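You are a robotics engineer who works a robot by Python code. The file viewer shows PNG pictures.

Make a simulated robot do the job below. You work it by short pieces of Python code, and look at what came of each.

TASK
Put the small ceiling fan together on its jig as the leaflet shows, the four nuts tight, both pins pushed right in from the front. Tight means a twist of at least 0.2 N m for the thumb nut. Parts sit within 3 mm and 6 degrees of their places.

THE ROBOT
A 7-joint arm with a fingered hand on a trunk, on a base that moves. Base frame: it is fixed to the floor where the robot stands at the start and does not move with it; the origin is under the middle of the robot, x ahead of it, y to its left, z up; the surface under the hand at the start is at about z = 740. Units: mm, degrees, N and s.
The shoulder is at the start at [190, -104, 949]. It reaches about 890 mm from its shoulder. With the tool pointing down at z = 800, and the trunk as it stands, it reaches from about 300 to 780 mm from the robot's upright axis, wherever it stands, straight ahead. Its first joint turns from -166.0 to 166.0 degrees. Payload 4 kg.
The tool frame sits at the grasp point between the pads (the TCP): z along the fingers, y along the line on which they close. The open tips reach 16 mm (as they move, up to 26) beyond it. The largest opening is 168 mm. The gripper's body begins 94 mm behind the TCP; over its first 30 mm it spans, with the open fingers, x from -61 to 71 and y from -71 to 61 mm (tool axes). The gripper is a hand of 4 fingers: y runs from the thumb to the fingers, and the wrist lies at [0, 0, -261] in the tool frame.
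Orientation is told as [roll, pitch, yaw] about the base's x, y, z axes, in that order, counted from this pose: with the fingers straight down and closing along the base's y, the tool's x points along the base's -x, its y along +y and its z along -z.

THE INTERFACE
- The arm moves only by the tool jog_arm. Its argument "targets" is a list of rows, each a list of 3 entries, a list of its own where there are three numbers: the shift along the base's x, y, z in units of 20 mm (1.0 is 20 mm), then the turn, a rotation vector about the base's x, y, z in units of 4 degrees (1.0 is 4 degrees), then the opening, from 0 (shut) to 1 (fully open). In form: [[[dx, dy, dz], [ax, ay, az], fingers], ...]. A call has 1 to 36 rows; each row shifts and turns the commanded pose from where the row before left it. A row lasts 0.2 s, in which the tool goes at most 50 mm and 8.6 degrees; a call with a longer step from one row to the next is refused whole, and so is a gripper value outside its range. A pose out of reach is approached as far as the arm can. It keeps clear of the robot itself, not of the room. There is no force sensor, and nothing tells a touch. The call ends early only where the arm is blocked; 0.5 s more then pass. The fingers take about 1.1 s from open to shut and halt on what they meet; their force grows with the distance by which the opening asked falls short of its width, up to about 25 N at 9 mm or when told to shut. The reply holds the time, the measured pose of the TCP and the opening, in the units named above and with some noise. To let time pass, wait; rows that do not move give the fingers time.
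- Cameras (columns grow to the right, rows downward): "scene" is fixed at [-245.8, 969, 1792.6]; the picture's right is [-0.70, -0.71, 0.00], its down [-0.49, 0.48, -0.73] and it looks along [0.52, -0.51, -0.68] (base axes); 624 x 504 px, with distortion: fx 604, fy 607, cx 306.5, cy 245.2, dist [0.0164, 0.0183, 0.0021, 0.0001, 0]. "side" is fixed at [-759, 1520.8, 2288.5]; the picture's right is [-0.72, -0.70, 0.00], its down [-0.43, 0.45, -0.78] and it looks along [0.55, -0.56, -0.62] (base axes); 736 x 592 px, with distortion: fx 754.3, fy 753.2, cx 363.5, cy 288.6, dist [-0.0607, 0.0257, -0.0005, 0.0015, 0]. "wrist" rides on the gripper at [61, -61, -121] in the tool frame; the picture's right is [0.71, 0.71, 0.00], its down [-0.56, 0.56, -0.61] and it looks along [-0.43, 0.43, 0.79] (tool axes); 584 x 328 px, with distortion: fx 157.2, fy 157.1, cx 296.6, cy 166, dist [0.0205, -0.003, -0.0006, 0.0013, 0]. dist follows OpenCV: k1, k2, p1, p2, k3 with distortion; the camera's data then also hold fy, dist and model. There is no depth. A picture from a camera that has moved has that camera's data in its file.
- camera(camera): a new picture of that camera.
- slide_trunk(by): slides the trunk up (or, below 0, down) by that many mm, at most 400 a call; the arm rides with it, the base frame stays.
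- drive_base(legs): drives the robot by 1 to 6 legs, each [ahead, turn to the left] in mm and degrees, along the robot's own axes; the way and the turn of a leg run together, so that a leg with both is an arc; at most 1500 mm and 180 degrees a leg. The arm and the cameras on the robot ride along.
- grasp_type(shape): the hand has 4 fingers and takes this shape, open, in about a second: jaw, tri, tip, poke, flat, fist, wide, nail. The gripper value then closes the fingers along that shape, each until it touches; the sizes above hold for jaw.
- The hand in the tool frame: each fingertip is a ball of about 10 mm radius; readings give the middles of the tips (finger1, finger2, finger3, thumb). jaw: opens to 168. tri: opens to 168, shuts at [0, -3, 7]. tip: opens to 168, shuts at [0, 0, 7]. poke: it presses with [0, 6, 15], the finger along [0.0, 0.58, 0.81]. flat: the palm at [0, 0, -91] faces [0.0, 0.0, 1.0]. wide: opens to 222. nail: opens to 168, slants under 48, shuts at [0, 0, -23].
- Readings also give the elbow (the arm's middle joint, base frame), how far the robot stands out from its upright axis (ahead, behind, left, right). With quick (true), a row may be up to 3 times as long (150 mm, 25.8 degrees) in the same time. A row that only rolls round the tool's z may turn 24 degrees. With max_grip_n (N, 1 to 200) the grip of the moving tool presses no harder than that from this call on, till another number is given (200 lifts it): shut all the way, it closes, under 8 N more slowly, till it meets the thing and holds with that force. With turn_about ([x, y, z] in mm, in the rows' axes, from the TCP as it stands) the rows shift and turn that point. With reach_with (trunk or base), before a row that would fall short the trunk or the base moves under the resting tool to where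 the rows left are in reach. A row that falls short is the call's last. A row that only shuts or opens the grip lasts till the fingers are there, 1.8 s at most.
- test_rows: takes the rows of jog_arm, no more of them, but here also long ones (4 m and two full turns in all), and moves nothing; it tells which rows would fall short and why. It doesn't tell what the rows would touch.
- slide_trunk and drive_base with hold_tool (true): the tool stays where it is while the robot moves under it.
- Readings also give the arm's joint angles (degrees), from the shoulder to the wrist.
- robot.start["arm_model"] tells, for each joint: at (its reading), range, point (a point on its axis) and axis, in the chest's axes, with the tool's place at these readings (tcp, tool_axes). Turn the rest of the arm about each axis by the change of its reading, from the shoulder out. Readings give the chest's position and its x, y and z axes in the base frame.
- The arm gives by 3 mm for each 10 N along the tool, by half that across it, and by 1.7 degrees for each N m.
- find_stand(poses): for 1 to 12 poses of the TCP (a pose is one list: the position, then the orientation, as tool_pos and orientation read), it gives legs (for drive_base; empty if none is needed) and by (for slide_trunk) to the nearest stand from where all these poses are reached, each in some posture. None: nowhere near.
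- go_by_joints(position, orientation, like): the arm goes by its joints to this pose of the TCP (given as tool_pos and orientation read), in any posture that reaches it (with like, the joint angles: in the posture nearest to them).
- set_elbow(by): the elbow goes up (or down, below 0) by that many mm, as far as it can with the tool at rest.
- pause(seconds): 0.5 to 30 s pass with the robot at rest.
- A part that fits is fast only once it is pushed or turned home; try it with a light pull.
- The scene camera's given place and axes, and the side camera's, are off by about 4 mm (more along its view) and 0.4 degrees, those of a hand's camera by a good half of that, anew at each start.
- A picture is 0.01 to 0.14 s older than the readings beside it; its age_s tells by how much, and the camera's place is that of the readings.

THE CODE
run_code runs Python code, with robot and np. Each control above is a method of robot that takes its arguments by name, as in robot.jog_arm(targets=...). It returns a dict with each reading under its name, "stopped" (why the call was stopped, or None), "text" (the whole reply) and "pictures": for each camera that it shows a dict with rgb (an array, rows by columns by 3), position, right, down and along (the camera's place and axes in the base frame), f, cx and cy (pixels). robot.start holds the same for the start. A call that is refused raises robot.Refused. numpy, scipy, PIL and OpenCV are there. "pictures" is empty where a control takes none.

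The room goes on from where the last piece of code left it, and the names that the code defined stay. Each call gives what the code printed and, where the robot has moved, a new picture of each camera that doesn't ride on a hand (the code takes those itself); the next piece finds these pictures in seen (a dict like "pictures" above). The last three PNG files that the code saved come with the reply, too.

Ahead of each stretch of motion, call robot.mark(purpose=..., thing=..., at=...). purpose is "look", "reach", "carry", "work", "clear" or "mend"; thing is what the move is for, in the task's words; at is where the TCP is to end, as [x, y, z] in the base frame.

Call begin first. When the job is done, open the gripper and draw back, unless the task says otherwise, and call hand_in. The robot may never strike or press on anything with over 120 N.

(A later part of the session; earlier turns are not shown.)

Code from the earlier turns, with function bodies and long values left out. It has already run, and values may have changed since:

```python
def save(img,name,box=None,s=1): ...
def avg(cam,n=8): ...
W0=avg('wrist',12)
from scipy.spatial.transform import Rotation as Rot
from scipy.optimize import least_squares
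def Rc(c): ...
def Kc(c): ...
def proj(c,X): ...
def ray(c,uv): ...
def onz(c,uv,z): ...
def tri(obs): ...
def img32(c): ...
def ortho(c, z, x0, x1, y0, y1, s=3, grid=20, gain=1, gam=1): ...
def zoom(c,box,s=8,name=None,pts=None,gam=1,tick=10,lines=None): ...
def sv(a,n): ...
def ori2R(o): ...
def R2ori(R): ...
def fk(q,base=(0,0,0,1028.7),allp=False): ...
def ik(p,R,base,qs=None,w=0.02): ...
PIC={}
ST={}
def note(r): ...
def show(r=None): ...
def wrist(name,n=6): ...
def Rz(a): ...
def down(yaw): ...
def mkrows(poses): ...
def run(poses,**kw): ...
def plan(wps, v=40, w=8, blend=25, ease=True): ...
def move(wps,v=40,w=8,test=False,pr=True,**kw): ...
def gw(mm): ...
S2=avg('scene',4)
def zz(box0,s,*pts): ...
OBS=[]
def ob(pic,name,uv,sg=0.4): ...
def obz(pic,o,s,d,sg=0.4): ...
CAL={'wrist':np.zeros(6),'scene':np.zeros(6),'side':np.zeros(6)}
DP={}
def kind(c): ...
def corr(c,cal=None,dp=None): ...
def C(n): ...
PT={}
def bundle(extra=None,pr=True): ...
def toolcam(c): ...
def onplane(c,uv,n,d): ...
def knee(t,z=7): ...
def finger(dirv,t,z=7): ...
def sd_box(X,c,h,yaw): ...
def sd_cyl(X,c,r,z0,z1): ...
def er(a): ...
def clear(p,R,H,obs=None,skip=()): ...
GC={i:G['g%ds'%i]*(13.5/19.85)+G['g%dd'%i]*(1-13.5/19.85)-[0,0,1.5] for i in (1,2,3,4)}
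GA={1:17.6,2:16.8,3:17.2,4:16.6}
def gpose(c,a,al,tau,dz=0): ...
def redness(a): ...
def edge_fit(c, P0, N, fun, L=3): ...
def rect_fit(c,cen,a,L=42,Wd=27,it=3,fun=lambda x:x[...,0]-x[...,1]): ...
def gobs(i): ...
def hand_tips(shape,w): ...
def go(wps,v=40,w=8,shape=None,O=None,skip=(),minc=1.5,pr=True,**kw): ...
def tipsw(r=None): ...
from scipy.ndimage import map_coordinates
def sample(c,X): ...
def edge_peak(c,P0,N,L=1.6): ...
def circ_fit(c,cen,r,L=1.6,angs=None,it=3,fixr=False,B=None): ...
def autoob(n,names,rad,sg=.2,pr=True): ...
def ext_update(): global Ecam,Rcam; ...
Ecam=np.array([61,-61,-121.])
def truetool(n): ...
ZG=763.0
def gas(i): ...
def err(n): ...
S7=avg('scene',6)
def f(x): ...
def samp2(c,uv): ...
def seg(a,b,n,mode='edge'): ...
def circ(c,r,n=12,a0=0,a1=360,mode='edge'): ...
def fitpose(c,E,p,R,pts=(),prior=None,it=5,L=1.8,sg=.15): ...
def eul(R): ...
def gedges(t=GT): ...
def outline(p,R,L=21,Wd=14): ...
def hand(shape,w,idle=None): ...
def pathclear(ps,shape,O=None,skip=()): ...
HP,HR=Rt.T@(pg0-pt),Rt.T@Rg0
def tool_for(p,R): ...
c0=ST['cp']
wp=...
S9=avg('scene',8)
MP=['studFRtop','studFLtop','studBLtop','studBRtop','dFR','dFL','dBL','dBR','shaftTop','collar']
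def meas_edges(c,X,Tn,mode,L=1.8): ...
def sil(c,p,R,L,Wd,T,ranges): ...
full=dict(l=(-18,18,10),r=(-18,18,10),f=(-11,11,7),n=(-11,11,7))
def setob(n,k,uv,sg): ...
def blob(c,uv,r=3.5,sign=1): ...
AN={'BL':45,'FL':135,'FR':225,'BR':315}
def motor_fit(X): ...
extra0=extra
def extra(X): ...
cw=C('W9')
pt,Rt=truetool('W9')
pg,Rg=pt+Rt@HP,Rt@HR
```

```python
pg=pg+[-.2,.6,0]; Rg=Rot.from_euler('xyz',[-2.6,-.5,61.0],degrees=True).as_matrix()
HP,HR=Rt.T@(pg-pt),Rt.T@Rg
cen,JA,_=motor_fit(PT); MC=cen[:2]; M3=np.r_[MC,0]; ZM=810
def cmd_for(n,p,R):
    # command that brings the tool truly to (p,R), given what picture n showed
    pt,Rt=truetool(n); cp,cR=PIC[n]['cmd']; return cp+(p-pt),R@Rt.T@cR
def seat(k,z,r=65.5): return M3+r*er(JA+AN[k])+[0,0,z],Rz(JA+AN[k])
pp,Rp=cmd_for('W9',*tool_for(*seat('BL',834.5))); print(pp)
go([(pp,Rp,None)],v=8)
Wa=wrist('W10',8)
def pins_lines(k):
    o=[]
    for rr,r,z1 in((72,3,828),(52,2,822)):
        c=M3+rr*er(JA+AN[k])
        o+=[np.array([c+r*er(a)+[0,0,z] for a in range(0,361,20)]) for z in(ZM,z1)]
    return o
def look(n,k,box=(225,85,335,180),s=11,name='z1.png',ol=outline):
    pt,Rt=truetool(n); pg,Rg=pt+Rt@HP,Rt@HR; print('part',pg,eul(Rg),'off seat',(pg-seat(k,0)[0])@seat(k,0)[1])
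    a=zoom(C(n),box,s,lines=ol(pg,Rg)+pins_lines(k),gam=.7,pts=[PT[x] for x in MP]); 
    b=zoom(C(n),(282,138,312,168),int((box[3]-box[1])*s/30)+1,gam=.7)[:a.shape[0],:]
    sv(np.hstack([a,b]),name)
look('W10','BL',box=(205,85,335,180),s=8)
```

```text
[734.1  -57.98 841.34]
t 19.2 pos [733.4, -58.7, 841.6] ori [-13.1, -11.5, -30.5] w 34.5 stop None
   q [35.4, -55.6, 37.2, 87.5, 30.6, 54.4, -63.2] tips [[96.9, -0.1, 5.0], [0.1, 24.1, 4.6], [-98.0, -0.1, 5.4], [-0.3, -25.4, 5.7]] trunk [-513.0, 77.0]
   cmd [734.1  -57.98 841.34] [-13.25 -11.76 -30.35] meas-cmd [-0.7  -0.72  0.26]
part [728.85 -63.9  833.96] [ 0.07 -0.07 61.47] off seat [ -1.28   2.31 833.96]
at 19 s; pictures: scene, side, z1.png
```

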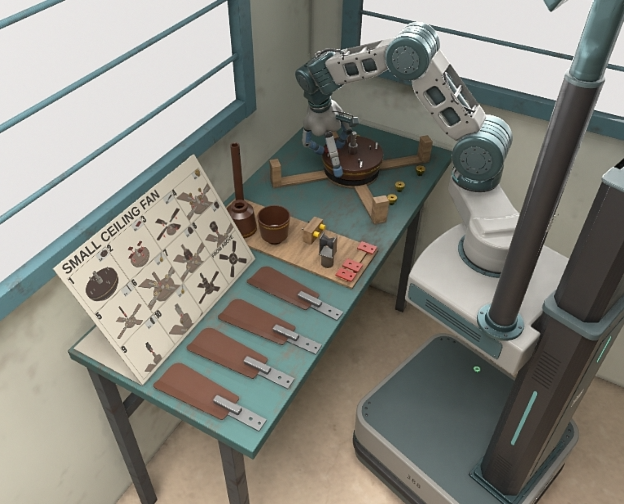

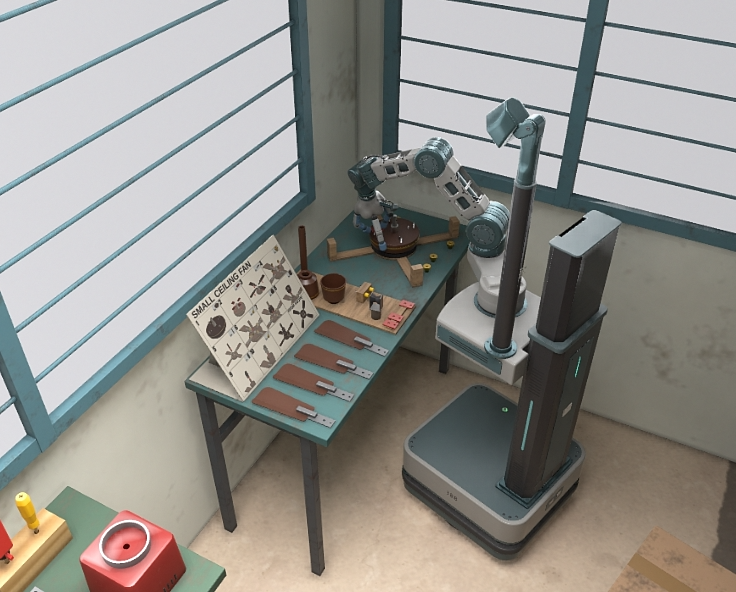

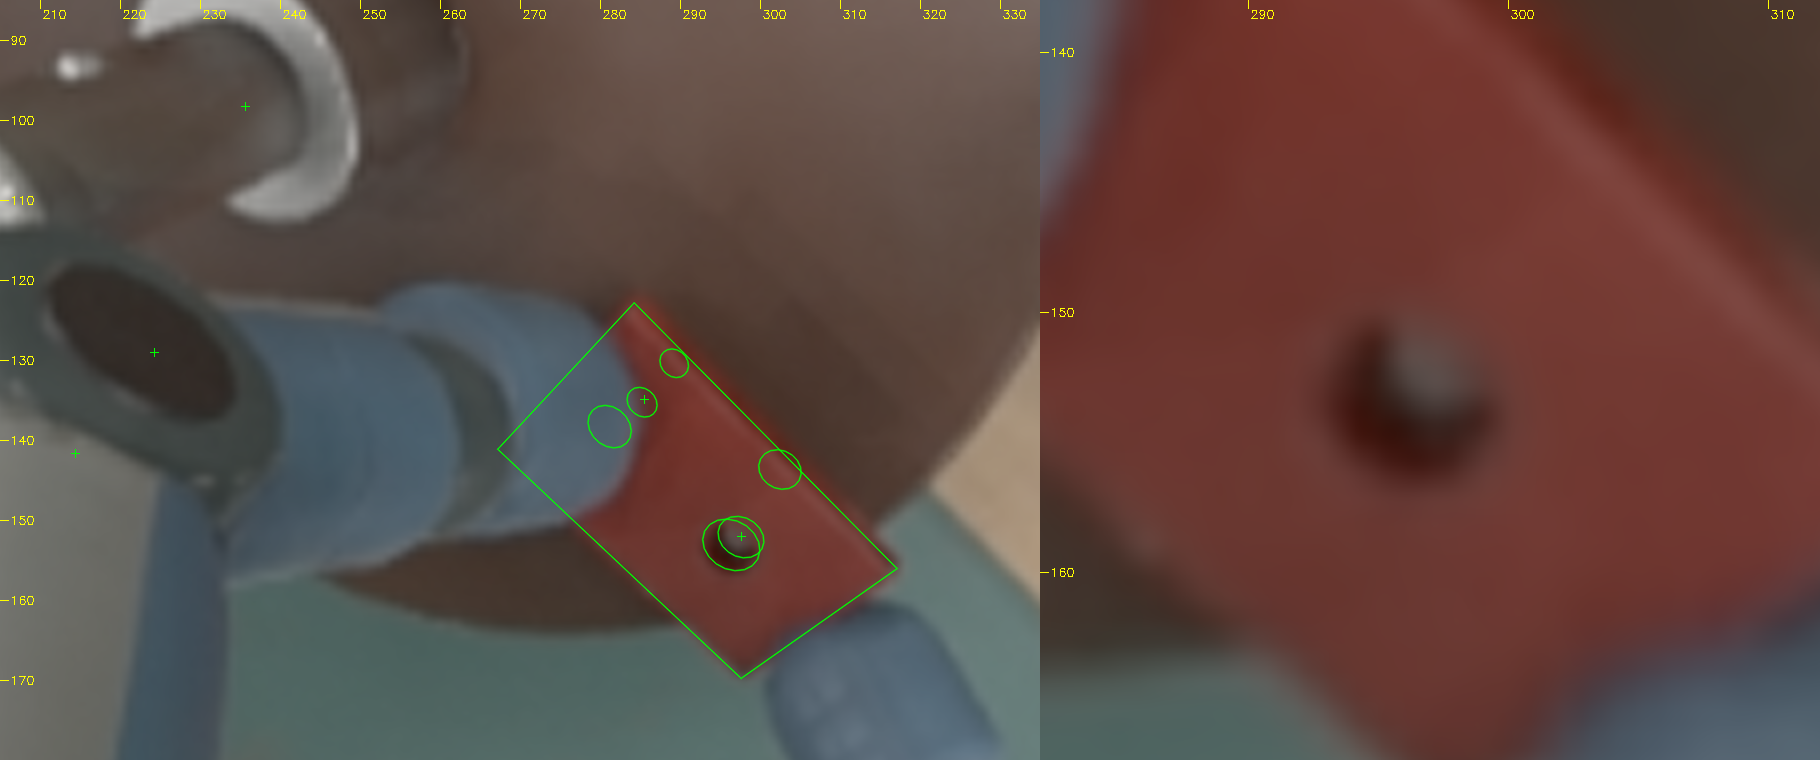

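```python
for n in ['W0','W1','W2','W3','W4','W5','W6','W7','W8','W9','W10']:
    c=PIC[n]; R=Rc(c).T@Rcam; p=c['position']-R@Ecam
    print(n,'cam-read',p-c['tool'][0],np.degrees(Rot.from_matrix(R@c['tool'][1].T).as_rotvec()),'cam-cmd',p-c['cmd'][0] if c.get('cmd') else None,'age',c['age_s'])
for n in ('W9','W10'):
    c=C(n)
    a=circ_fit(c,PT['collar'],13.2,L=2.5,angs=list(range(70,260,10))); print(n,a[0]-PT['collar'],a[1:])
    a=circ_fit(c,M3+[0,0,ZM],90,L=3,angs=list(range(40,52,3))+list(range(85,170,5))); print(n,'rim',a[0]-M3,a[1:])
sv(np.hstack([zoom(C(n),(170,0,420,230),3.5,gam=.7,pts=[PT[x] for x in MP],lines=[[M3+[0,0,ZM]+90*er(a) for a in range(0,361,3)],[PT['collar']+13.2*er(a) for a in range(0,361,10)]]) for n in('W9','W10')]),'z1.png')
```

```text
W0 cam-read [-0.56 -0.31  0.87] [ 0.03 -0.03 -0.06] cam-cmd None age 0.044
W1 cam-read [ 0.67  0.27 -0.63] [-0.02  0.01  0.  ] cam-cmd None age 0.047
W2 cam-read [1.24 0.99 0.18] [-0.07  0.03  0.2 ] cam-cmd [ 48.24 -72.01  45.28] age 0.043
W3 cam-read [ 0.52  1.36 -0.66] [ 0.03 -0.04  0.02] cam-cmd [ 0.11  0.29 -0.26] age 0.05
W4 cam-read [ 0.01 -1.68 -0.96] [ 0.07 -0.03 -0.16] cam-cmd [-1.47 -0.08  0.51] age 0.029
W5 cam-read [ 0.07 -1.6  -0.53] [-0.07 -0.18 -0.1 ] cam-cmd [ 0.19 -0.78 -0.36] age 0.055
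W6 cam-read [ 0.29 -0.34  0.43] [-0.13  0.02 -0.03] cam-cmd [ 0.8   0.79 -1.1 ] age 0.043
W7 cam-read [ 0.29 -0.34  0.43] [-0.13  0.02 -0.03] cam-cmd [ 0.8   0.79 -1.1 ] age 0.043
W8 cam-read [ 0.18 -0.26  0.34] [-0.03  0.01 -0.05] cam-cmd [ 0.8   0.86 -1.18] age 0.047
W9 cam-read [ 2.89  0.41 -0.27] [-0.06  0.02  0.13] cam-cmd [ 1.76 -0.53  0.42] age 0.031
W10 cam-read [-0.41  0.01 -1.03] [-0.16 -0.06  0.03] cam-cmd [-1.12 -0.7  -0.77] age 0.035
W9 [0.26 0.12 0.  ] (np.float64(13.04759055868662), np.float64(0.20765162442354518))
W9 rim [  1.68  -7.75 810.  ] (np.float64(95.41971206830938), np.float64(1.34148331759877))
W10 [-1.01  0.14  0.  ] (np.float64(13.002102937878913), np.float64(0.18834867468504687))
W10 rim [  0.09  -5.56 810.  ] (np.float64(93.77193946549154), np.float64(1.3905252533139205))
at 19 s; pictures: z1.png
```

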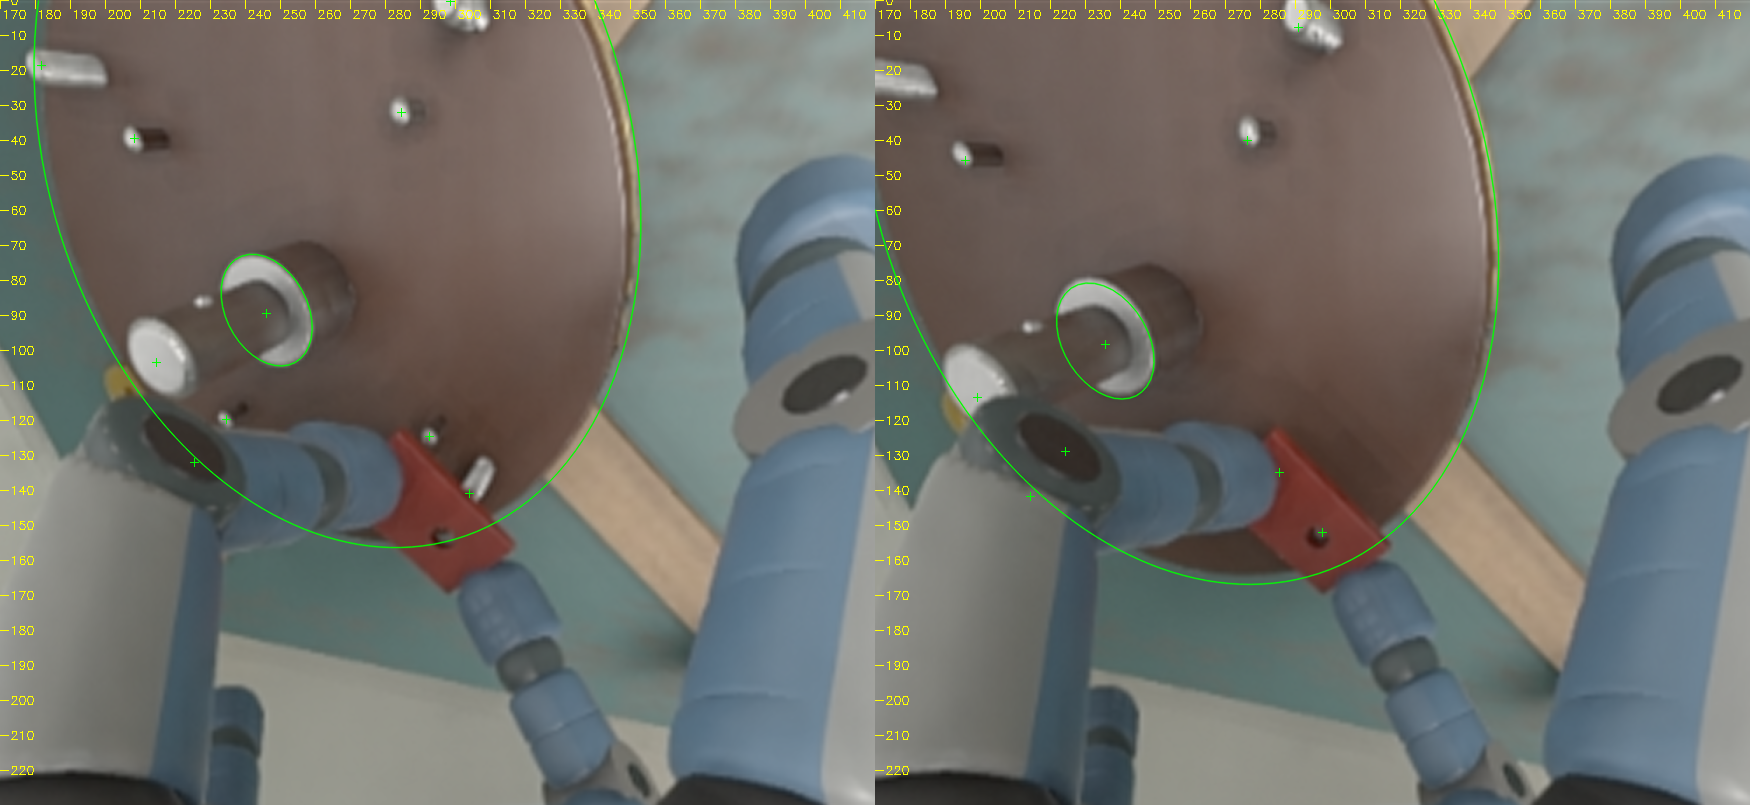

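```python
def fuse(n,usecmd=True):
    c=PIC[n]
    if 'raw' not in c: c['raw']={k:c[k].copy() for k in('position','right','down','along')}
    R1=Rc(c['raw']).T@Rcam; p1=c['raw']['position']-R1@Ecam
    P=[p1,c['tool'][0]]; Rs=[R1,c['tool'][1]]; w=[1,1]; wr=[1,1]
    if usecmd and c.get('cmd') and np.linalg.norm(c['cmd'][0]-(p1+c['tool'][0])/2)<3: P.append(c['cmd'][0]); Rs.append(c['cmd'][1]); w.append(1.5); wr.append(.3)
    p=np.average(P,0,w); R=Rot.from_matrix(Rs).mean(weights=wr).as_matrix()
    c['position']=p+R@Ecam; c['right'],c['down'],c['along']=Rcam@R.T
for n in PIC:
    if n[0]=='W': fuse(n)
_wrist=wrist
def wrist(name,n=6,usecmd=True):
    c=_wrist(name,n); fuse(name,usecmd); return c
DP.clear()
def motor_obs(n,ks=('FL','FR','BL','BR'),collar=None,shaft=None,pr=True):
    c=C(n); out=[]
    for k in ks:
        uv=proj(c,PT['d'+k])
        if not(6<uv[0]<578 and 5<uv[1]<322): continue
        rp=max(np.linalg.norm(proj(c,PT['d'+k]+2.3*er(a))-uv) for a in range(0,180,30))+1.3
        b=blob(c,uv,rp); setob(n,'d'+k,b,.25); out.append((k,(b-uv).round(2)))
    if collar is not None:
        a=circ_fit(c,PT['collar'],13.05,L=2,angs=collar,fixr=True); setob(n,'collar',proj(c,a[0]),.2); out.append(('collar',(a[0]-PT['collar'])[:2],round(a[2],2)))
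    if shaft is not None:
        a=circ_fit(c,PT['shaftTop'],6.6,L=1.5,angs=shaft); setob(n,'shaftTop',proj(c,a[0]),.3); out.append(('shaft',(a[0]-PT['shaftTop'])[:2],round(a[2],2)))
    if pr: print(n,out)
motor_obs('W9',('FL','FR'),collar=list(range(70,260,10)))
motor_obs('W10',('FL','FR'),collar=list(range(70,260,10)))
bundle(extra); print(motor_fit(PT),PT['collar'],PT['shaftTop'],PT['fBL'],PT['g3d'],PT['studBLtop'])
for n in('W9','W10'): print(n,err(n))
cen,JA,_=motor_fit(PT); MC=cen[:2]; M3=np.r_[MC,0]
look('W10','BL',box=(205,85,335,180),s=8)
```

```text
W9 [('FL', array([ 0.09, -2.41])), ('FR', array([-1.08, -1.78])), ('collar', array([-0.96,  0.05]), np.float64(0.13))]
W10 [('FL', array([ 0.19, -1.24])), ('FR', array([-0.96, -0.65])), ('collar', array([-0.17,  0.04]), np.float64(0.09))]
{'wrist': array([ 2.13,  0.69,  3.03,  0.34, -0.35,  0.17]), 'scene': array([ -1.34,   1.99, -10.1 ,   0.3 ,   0.34,   0.38]), 'side': array([-0.34,  0.07, -0.65, -0.08,  0.18, -0.09])}
D0 rms 0.18 None []
S0 rms 0.29 None [('shFR', array([ 0.1, -1.5]))]
W0 rms 0.23 [-0.03  0.1   0.02  0.02  0.01 -0.03] []
W1 rms 0.14 [-0.02  0.   -0.29  0.01  0.    0.  ] []
W10 rms 0.07 [-0.36 -0.25 -0.37 -0.01 -0.02  0.02] []
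W2 rms 0.12 [ 0.18  0.15  0.23  0.01  0.05 -0.01] []
W3 rms 0.12 [-0.08 -0.04  0.15 -0.   -0.01 -0.01] []
W4 rms 0.08 [-0.08  0.13  0.26  0.    0.01  0.  ] []
W5 rms 0.07 [-0.01 -0.31  0.15  0.02 -0.   -0.  ] []
W7 rms 0.14 [ 0.16  0.06 -0.03 -0.02  0.01  0.01] []
W9 rms 0.18 [ 0.26  0.05 -0.16 -0.01  0.   -0.01] []
(array([ 699.73, -121.09,  821.17]), np.float64(16.57169532794728), np.float64(52.00407169057809)) [ 699.75 -121.08  834.8 ] [ 699.72 -121.1   875.21] [734.01 -57.78 810.61] [408.41 170.54 762.49] [734.01 -57.78 827.51]
W9 [ 0.45 -0.35  0.16]
W10 [-0.92 -0.67 -0.54]
part [729.05 -63.85 834.18] [ 0.13 -0.11 61.45] off seat [ -1.2    1.47 834.18]
at 19 s; pictures: z1.png
```

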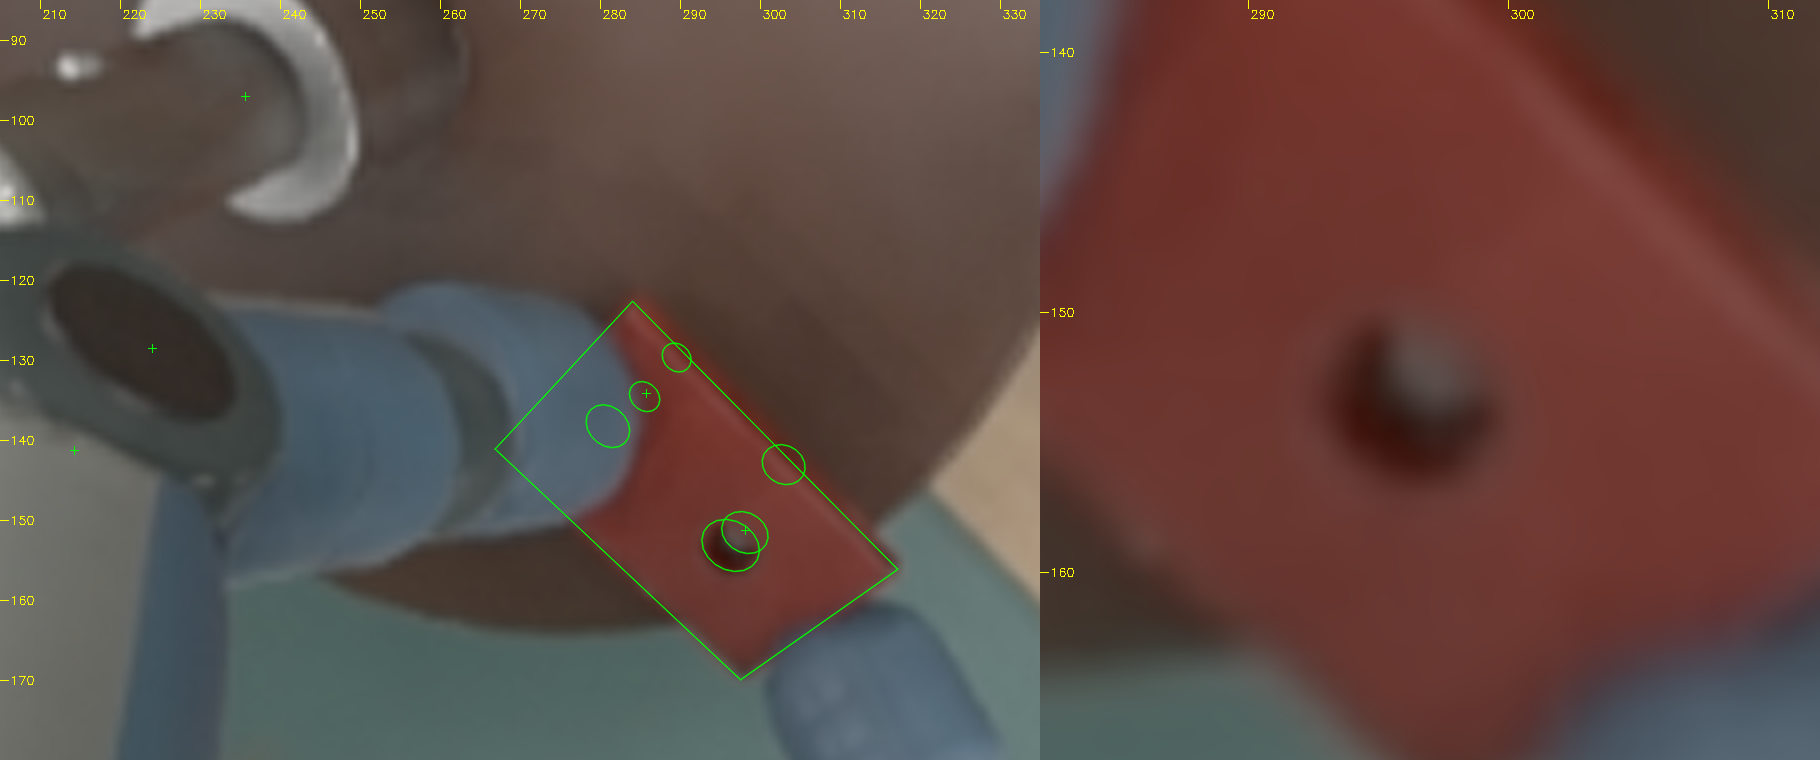

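```python
def calT(cal):
    R=Rot.from_rotvec(np.radians(cal[3:])).as_matrix()@Rcam; return Ecam+Rcam.T@cal[:3],R
e_,R_=calT(np.array([2.15,.91,1.81,.32,-.3,.18])); HC=(R_@(HP-e_),R_@HR)
def sync():
    global HP,HR
    e_,R_=calT(CAL['wrist']); HP=R_.T@HC[0]+e_; HR=R_.T@HC[1]
def sethold(n,p,R):
    global HC
    c=C(n); HC=(Rc(c)@(p-c['position']),Rc(c)@R); sync()
sync(); look('W10','BL')
pa,Ra=cmd_for('W10',*tool_for(*seat('BL',832.5))); pb=pa+[0,0,-4]; print(pa-ST['cp'])
run([(pa,Ra,0),(pa+[0,0,-1.5],Ra,0),(pa+[0,0,-3],Ra,0),(pb,Ra,0)]); show()
wrist('W11',8); motor_obs('W11',('FL','FR'),collar=list(range(70,260,10)))
def localize(n):
    O=[o for o in OBS if o[0]==n and o[1] in PT]; X=np.array([PT[o[1]] for o in O]); uv=np.array([o[2] for o in O]); sg=np.array([o[3] for o in O])[:,None]
    s=least_squares(lambda x:np.r_[((proj(corr(PIC[n],None,x),X)-uv)/sg).ravel(),x/[.5,.5,.5,.06,.06,.06]],np.zeros(6),loss='soft_l1'); DP[n]=s.x; print(n,'dp',s.x,'res',(s.fun[:-6]*np.repeat(sg,2)).round(1),'err',err(n))
localize('W11'); look('W11','BL',box=(205,85,335,180),s=8)
```

```text
part [729.69 -63.94 833.12] [ 0.15 -0.15 61.47] off seat [ -0.97   0.86 833.12]
[ 1.21  0.48 -0.63]
t 20.3 pos [733.4, -57.5, 836.6] ori [-13.0, -11.6, -30.5] w 34.5 stop None
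   q [35.2, -55.5, 37.8, 87.4, 30.3, 53.9, -62.7] tips [[96.9, -0.1, 5.0], [-0.3, 22.7, 5.0], [-98.0, -0.1, 5.4], [-0.3, -25.4, 5.7]] trunk [-513.0, 77.0]
   cmd [735.31 -57.5  836.7 ] [-13.4  -11.91 -30.23] meas-cmd [-1.91  0.   -0.1 ]
W11 [('FL', array([-0.43, -0.15])), ('FR', array([-0.62,  0.03])), ('collar', array([ 0.29, -0.39]), np.float64(0.12))]
W11 dp [-0.01  0.08 -0.42 -0.01 -0.    0.01] res [ 0.   0.1  0.1 -0.  -0.  -0.1] err [-0.64  0.06 -0.21]
part [731.19 -62.73 828.8 ] [ 0.01 -0.23 61.49] off seat [  0.8    0.12 828.8 ]
at 20 s; pictures: scene, side, z1.png
```

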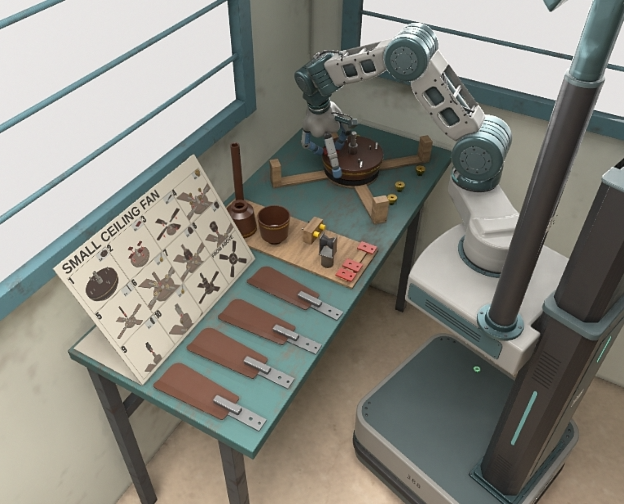

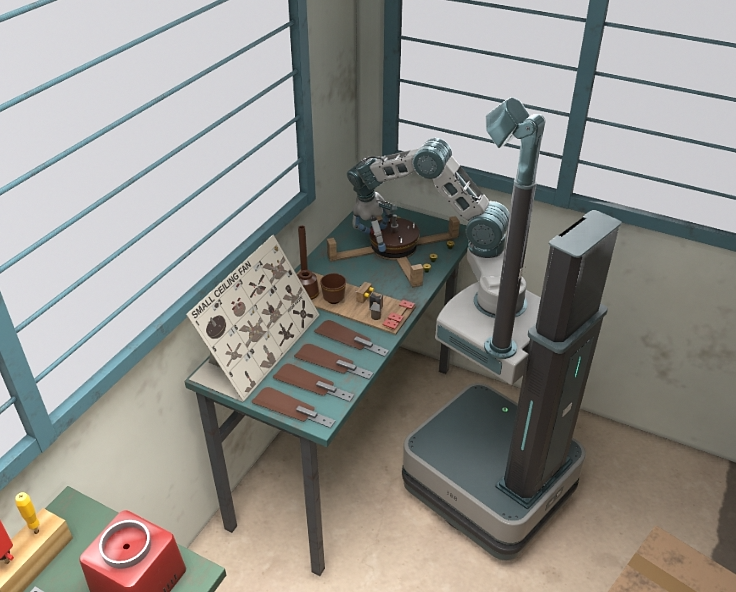

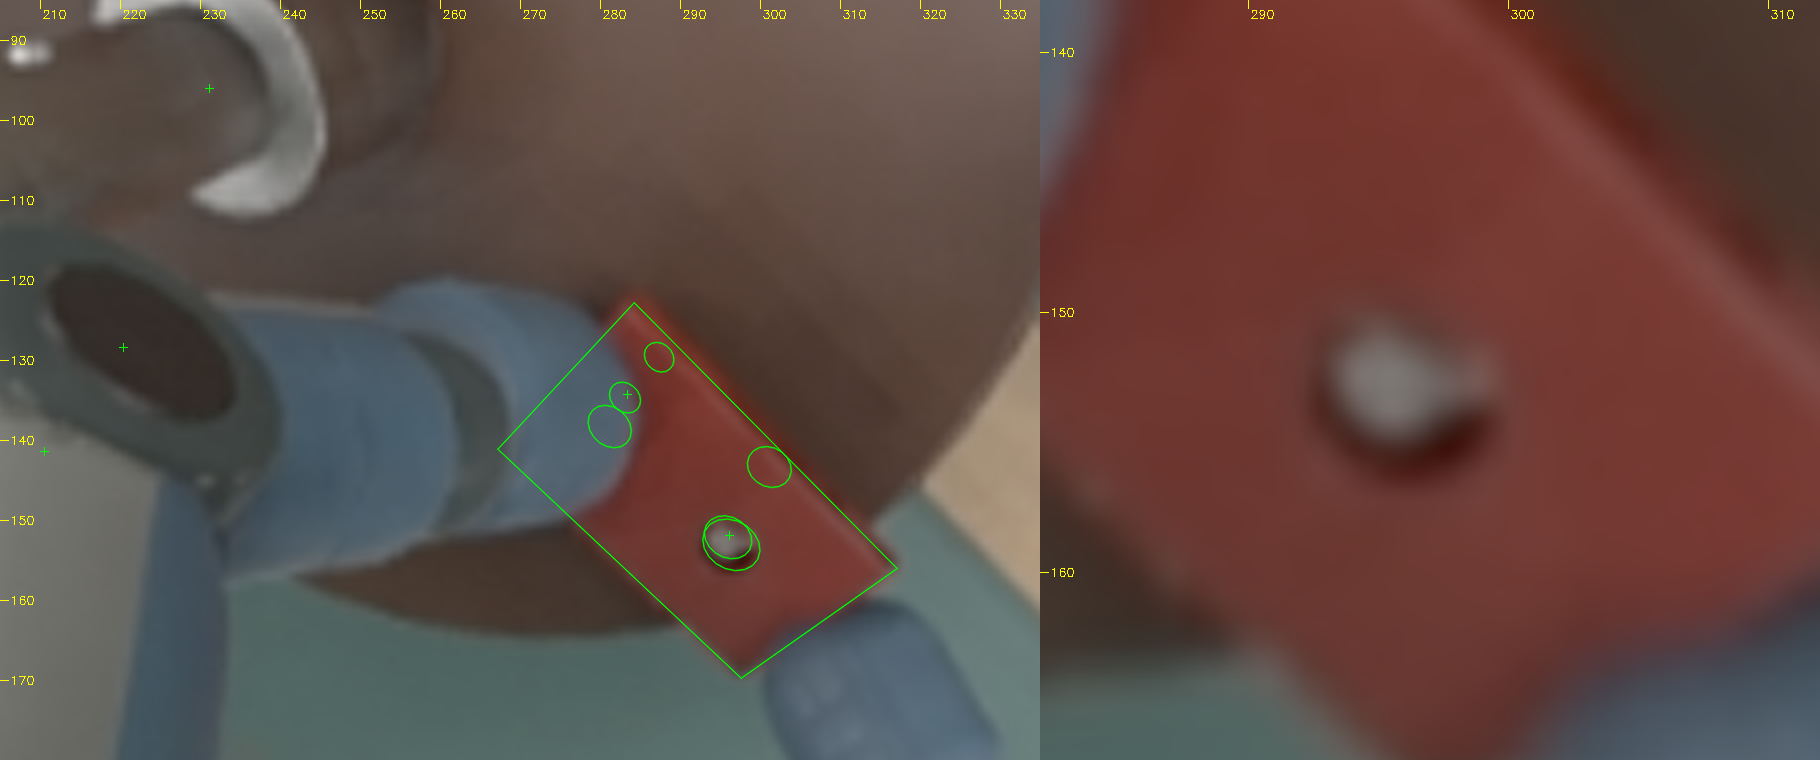

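```python
pa=ST['cp']-0.6*er(JA+45)+[0,0,-1]; Ra=ST['cR']
run([(pa+[0,0,-z],Ra,0) for z in (0,2,4,5.5,7)]); show()
wrist('W12',8); motor_obs('W12',('FL','FR'),collar=list(range(70,260,10))); localize('W12'); look('W12','BL',box=(205,85,335,180),s=8)
S=avg('scene',6); zoom(corr(S),(300,120,370,180),14,'z2.png',gam=.75)
```

```text
t 21.7 pos [734.6, -57.9, 828.1] ori [-13.1, -11.6, -30.5] w 34.5 stop None
   q [35.4, -55.4, 38.8, 87.6, 29.5, 52.9, -61.9] tips [[96.9, -0.1, 5.0], [-0.3, 22.7, 5.0], [-98.0, -0.1, 5.4], [-0.3, -25.4, 5.7]] trunk [-513.0, 77.0]
   cmd [735.03 -58.03 828.7 ] [-13.4  -11.91 -30.23] meas-cmd [-0.43  0.13 -0.6 ]
W12 [('FL', array([-0.14, -0.41])), ('FR', array([-0.34, -0.38])), ('collar', array([ 0.11, -0.12]), np.float64(0.12))]
W12 dp [ 0.15 -0.07 -0.29 -0.01  0.01 -0.  ] res [ 0.1  0.1  0.   0.1 -0.1 -0.2] err [ 0.16  0.05 -0.72]
part [731.7  -63.28 820.31] [ 0.04 -0.15 61.49] off seat [  0.56  -0.59 820.31]
at 22 s; pictures: scene, side, z1.png, z2.png
```

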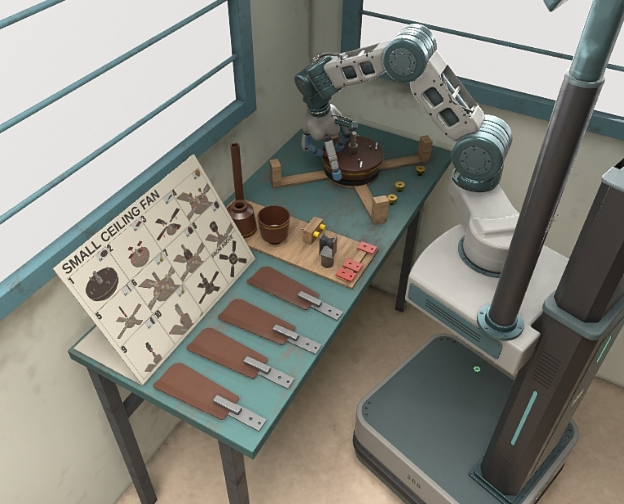

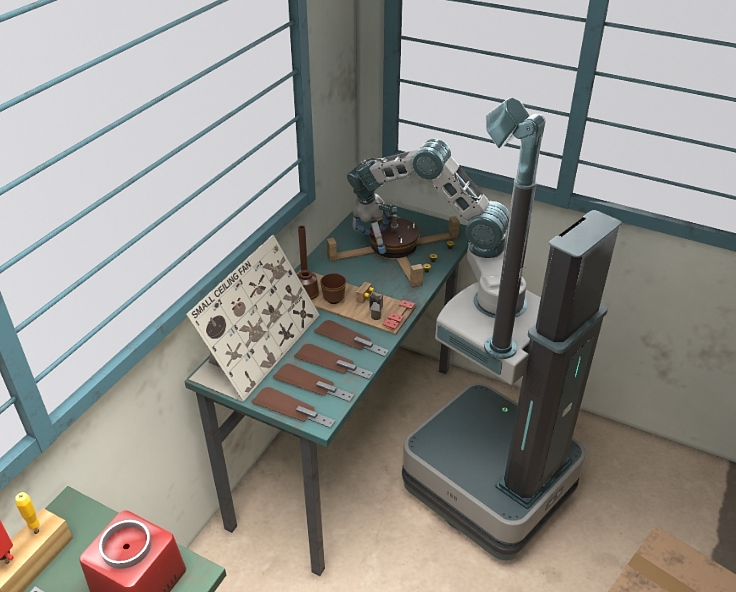

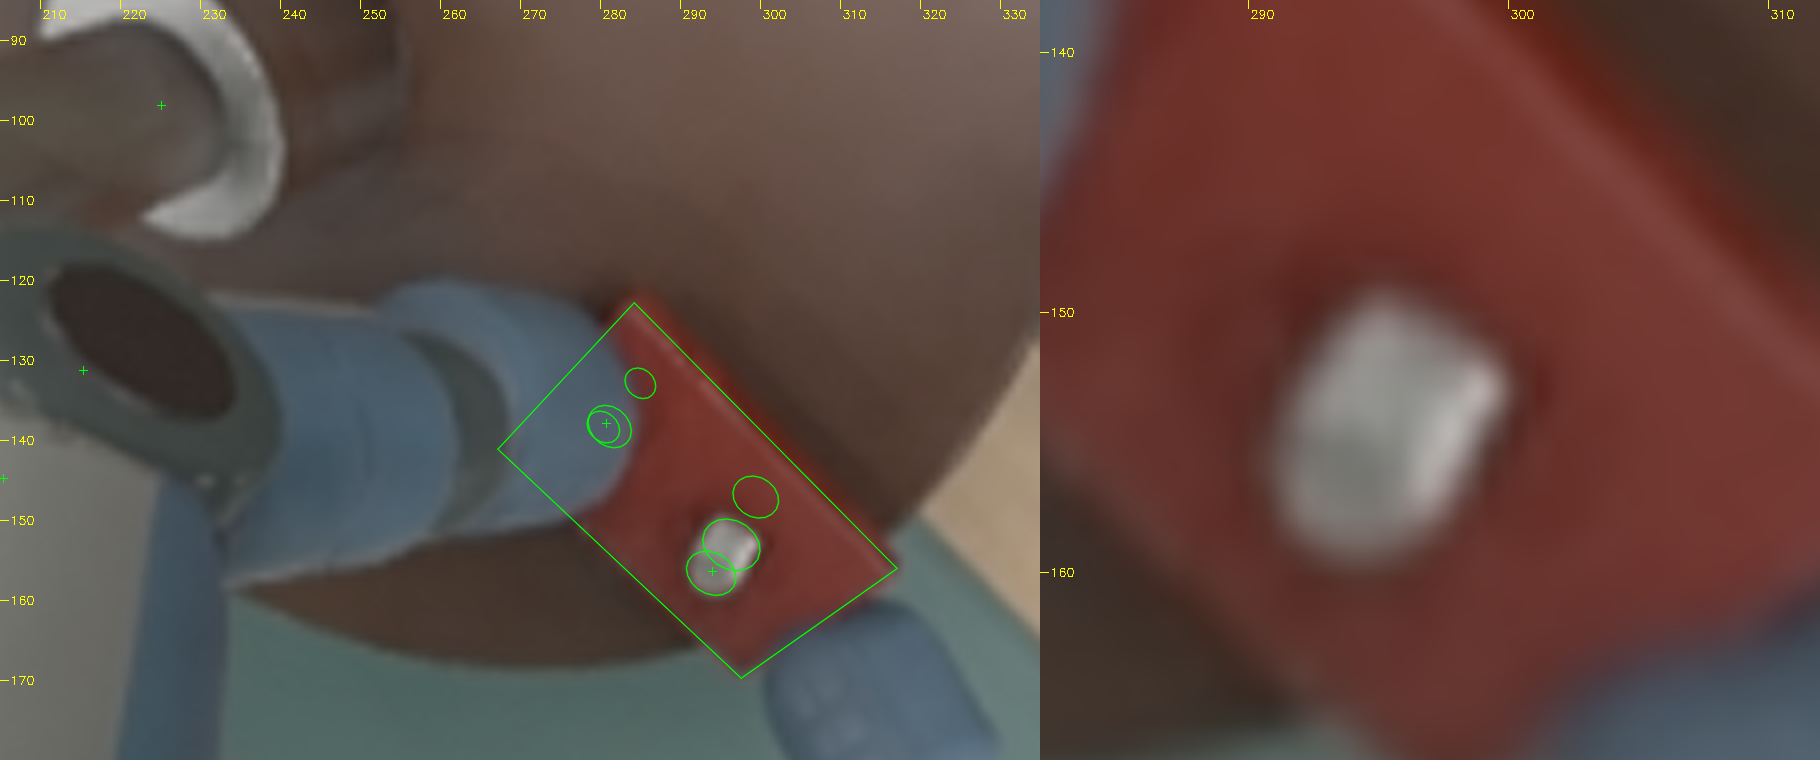

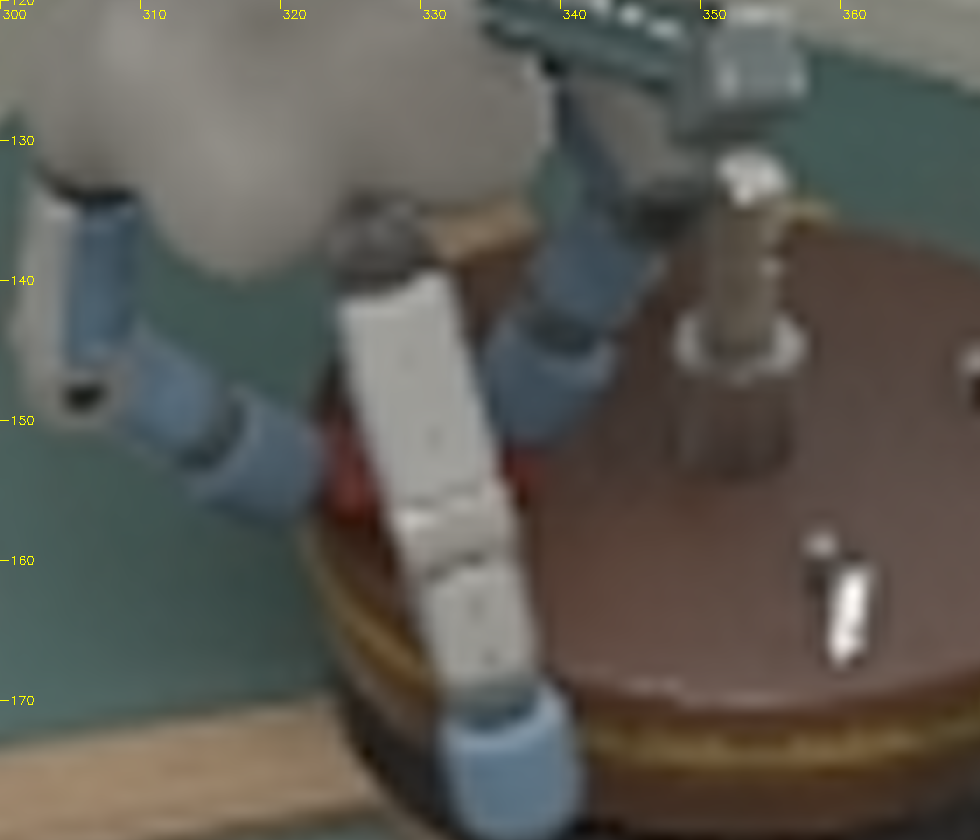

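```python
pa=ST['cp']+[0,0,-1.5]-0.3*er(JA+45)+0.3*er(JA+135); Ra=ST['cR']
robot.mark(purpose='clear',thing='gasket',at=(pa+[0,0,30]).round(1).tolist())
run([(pa,Ra,0),(pa,Ra,0),(pa,Ra,gw(48))]); show(); ST['held']=None
go([(pa+3*er(JA+45)+[0,0,28],None,None)],v=14)
wrist('W13',8); motor_obs('W13',('FL','FR'),collar=list(range(70,260,10))); localize('W13')
zoom(C('W13'),(225,85,345,180),10,'z1.png',lines=outline(*seat('BL',813)),gam=.7)
```

```text
t 23.3 pos [734.9, -59.1, 827.9] ori [-13.0, -11.6, -30.5] w 48.9 stop None
   q [35.4, -55.5, 38.9, 87.7, 29.3, 52.7, -61.8] tips [[122.5, -0.4, -11.7], [0.3, 32.7, 6.1], [-122.4, 0.7, -10.3], [0.6, -32.6, 5.8]] trunk [-513.0, 77.0]
   cmd [734.62 -58.15 827.2 ] [-13.4  -11.91 -30.23] meas-cmd [ 0.28 -0.95  0.7 ]
t 24.5 pos [735.5, -53.4, 854.5] ori [-13.1, -11.7, -30.4] w 49.5 stop None
   q [33.8, -54.3, 36.1, 86.5, 32.2, 56.3, -64.9] tips [[122.5, -0.4, -11.7], [0.0, 34.2, 6.3], [-123.6, -0.5, -12.5], [0.6, -32.6, 5.8]] trunk [-513.0, 77.0]
   cmd [736.05 -55.51 855.2 ] [-13.4  -11.91 -30.23] meas-cmd [-0.55  2.11 -0.7 ]
W13 [('FL', array([-0.49, -1.37])), ('FR', array([-0.77, -0.8 ])), ('collar', array([-0.37, -0.47]), np.float64(0.15))]
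W13 dp [ 0.52  0.28 -0.3  -0.02  0.01  0.01] res [ 0.1  0.3  0.1 -0.1 -0.  -0.1] err [ 0.32  1.46 -0.85]
at 24 s; pictures: scene, side, z1.png
```

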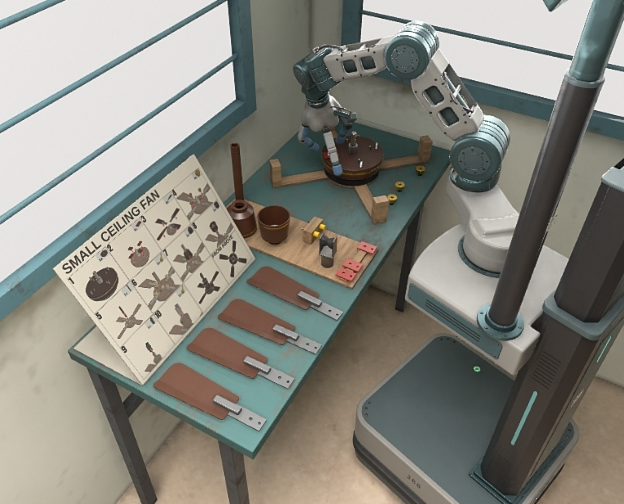

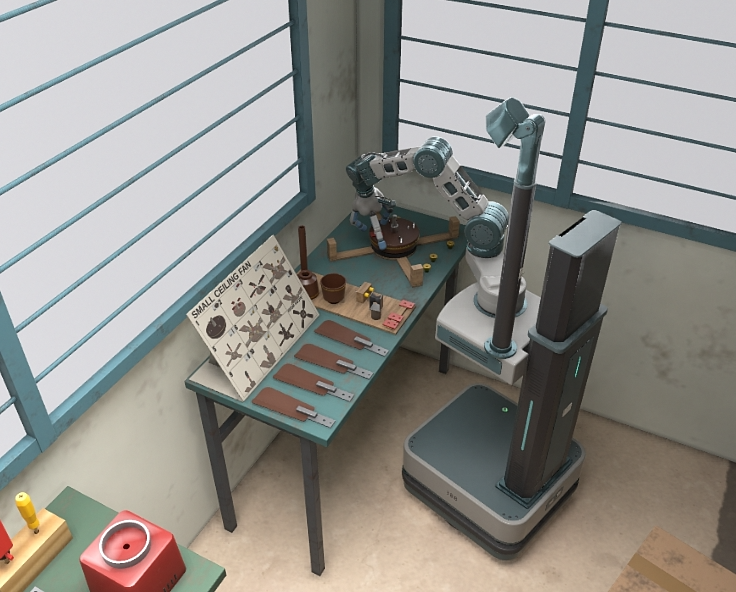

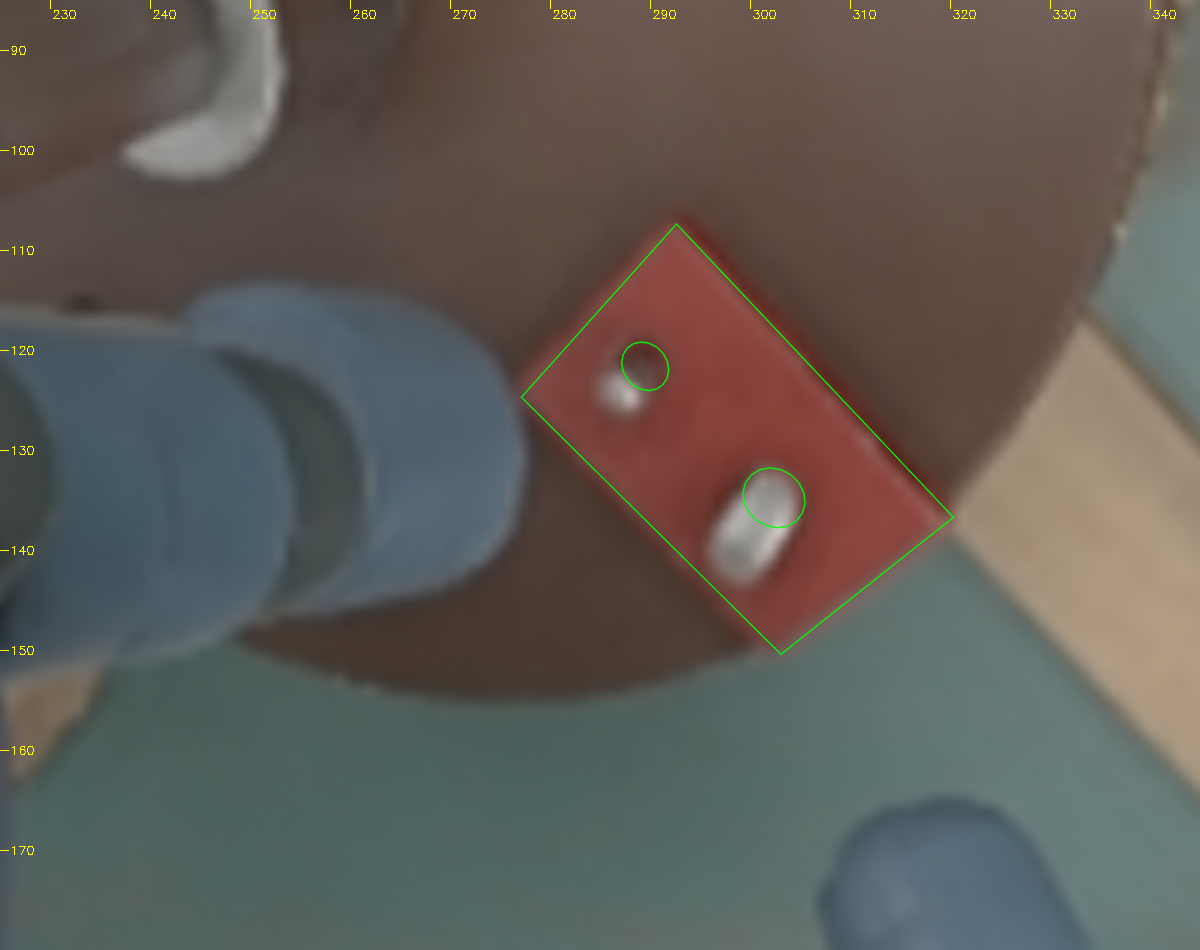

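```python
def ballring(c,X,r):
    d=X-c['position']; d/=np.linalg.norm(d); a=np.cross(d,[0,0,1.]); a/=np.linalg.norm(a); b=np.cross(d,a)
    return np.array([X+r*(a*np.cos(t)+b*np.sin(t)) for t in np.radians(np.arange(0,361,12))])
def tipsn(n):
    p,R=truetool(n); return np.array(PIC[n]['r']['fingertips'])@R.T+p
W0['r']={'fingertips':robot.start['fingertips']}
def tile(c,X,half,s):
    u=proj(c,X); return zoom(c,(u[0]-half,u[1]-half,u[0]+half,u[1]+half),s,lines=[ballring(c,X,9.2)],pts=[X],tick=0,gam=.8)[:2*half*s-1,:2*half*s-1]
PIC['S2']=S2; PIC['S7']=S7; PIC['S9']=S9
r1=np.hstack([tile(C(s_),tipsn(w_)[i],10,15) for s_,w_,i in [('S0','W0',0),('S0','W0',1),('S0','W0',2),('S2','W2',0),('S2','W2',1),('S2','W2',3)]])
r2=np.hstack([tile(C(w_),tipsn(w_)[i],25,6) for w_,i in [('W0',1),('W0',2),('W2',1),('W4',1),('W13',1),('W9',2)]])
r3=np.hstack([tile(C(w_),tipsn(w_)[i],30,5) for w_,i in [('W0',3),('W0',0),('W2',3),('W4',3),('W13',3),('W9',0)]])
sv(np.vstack([r1,r2,r3]),'z1.png')
```

```text
at 24 s; pictures: z1.png
```

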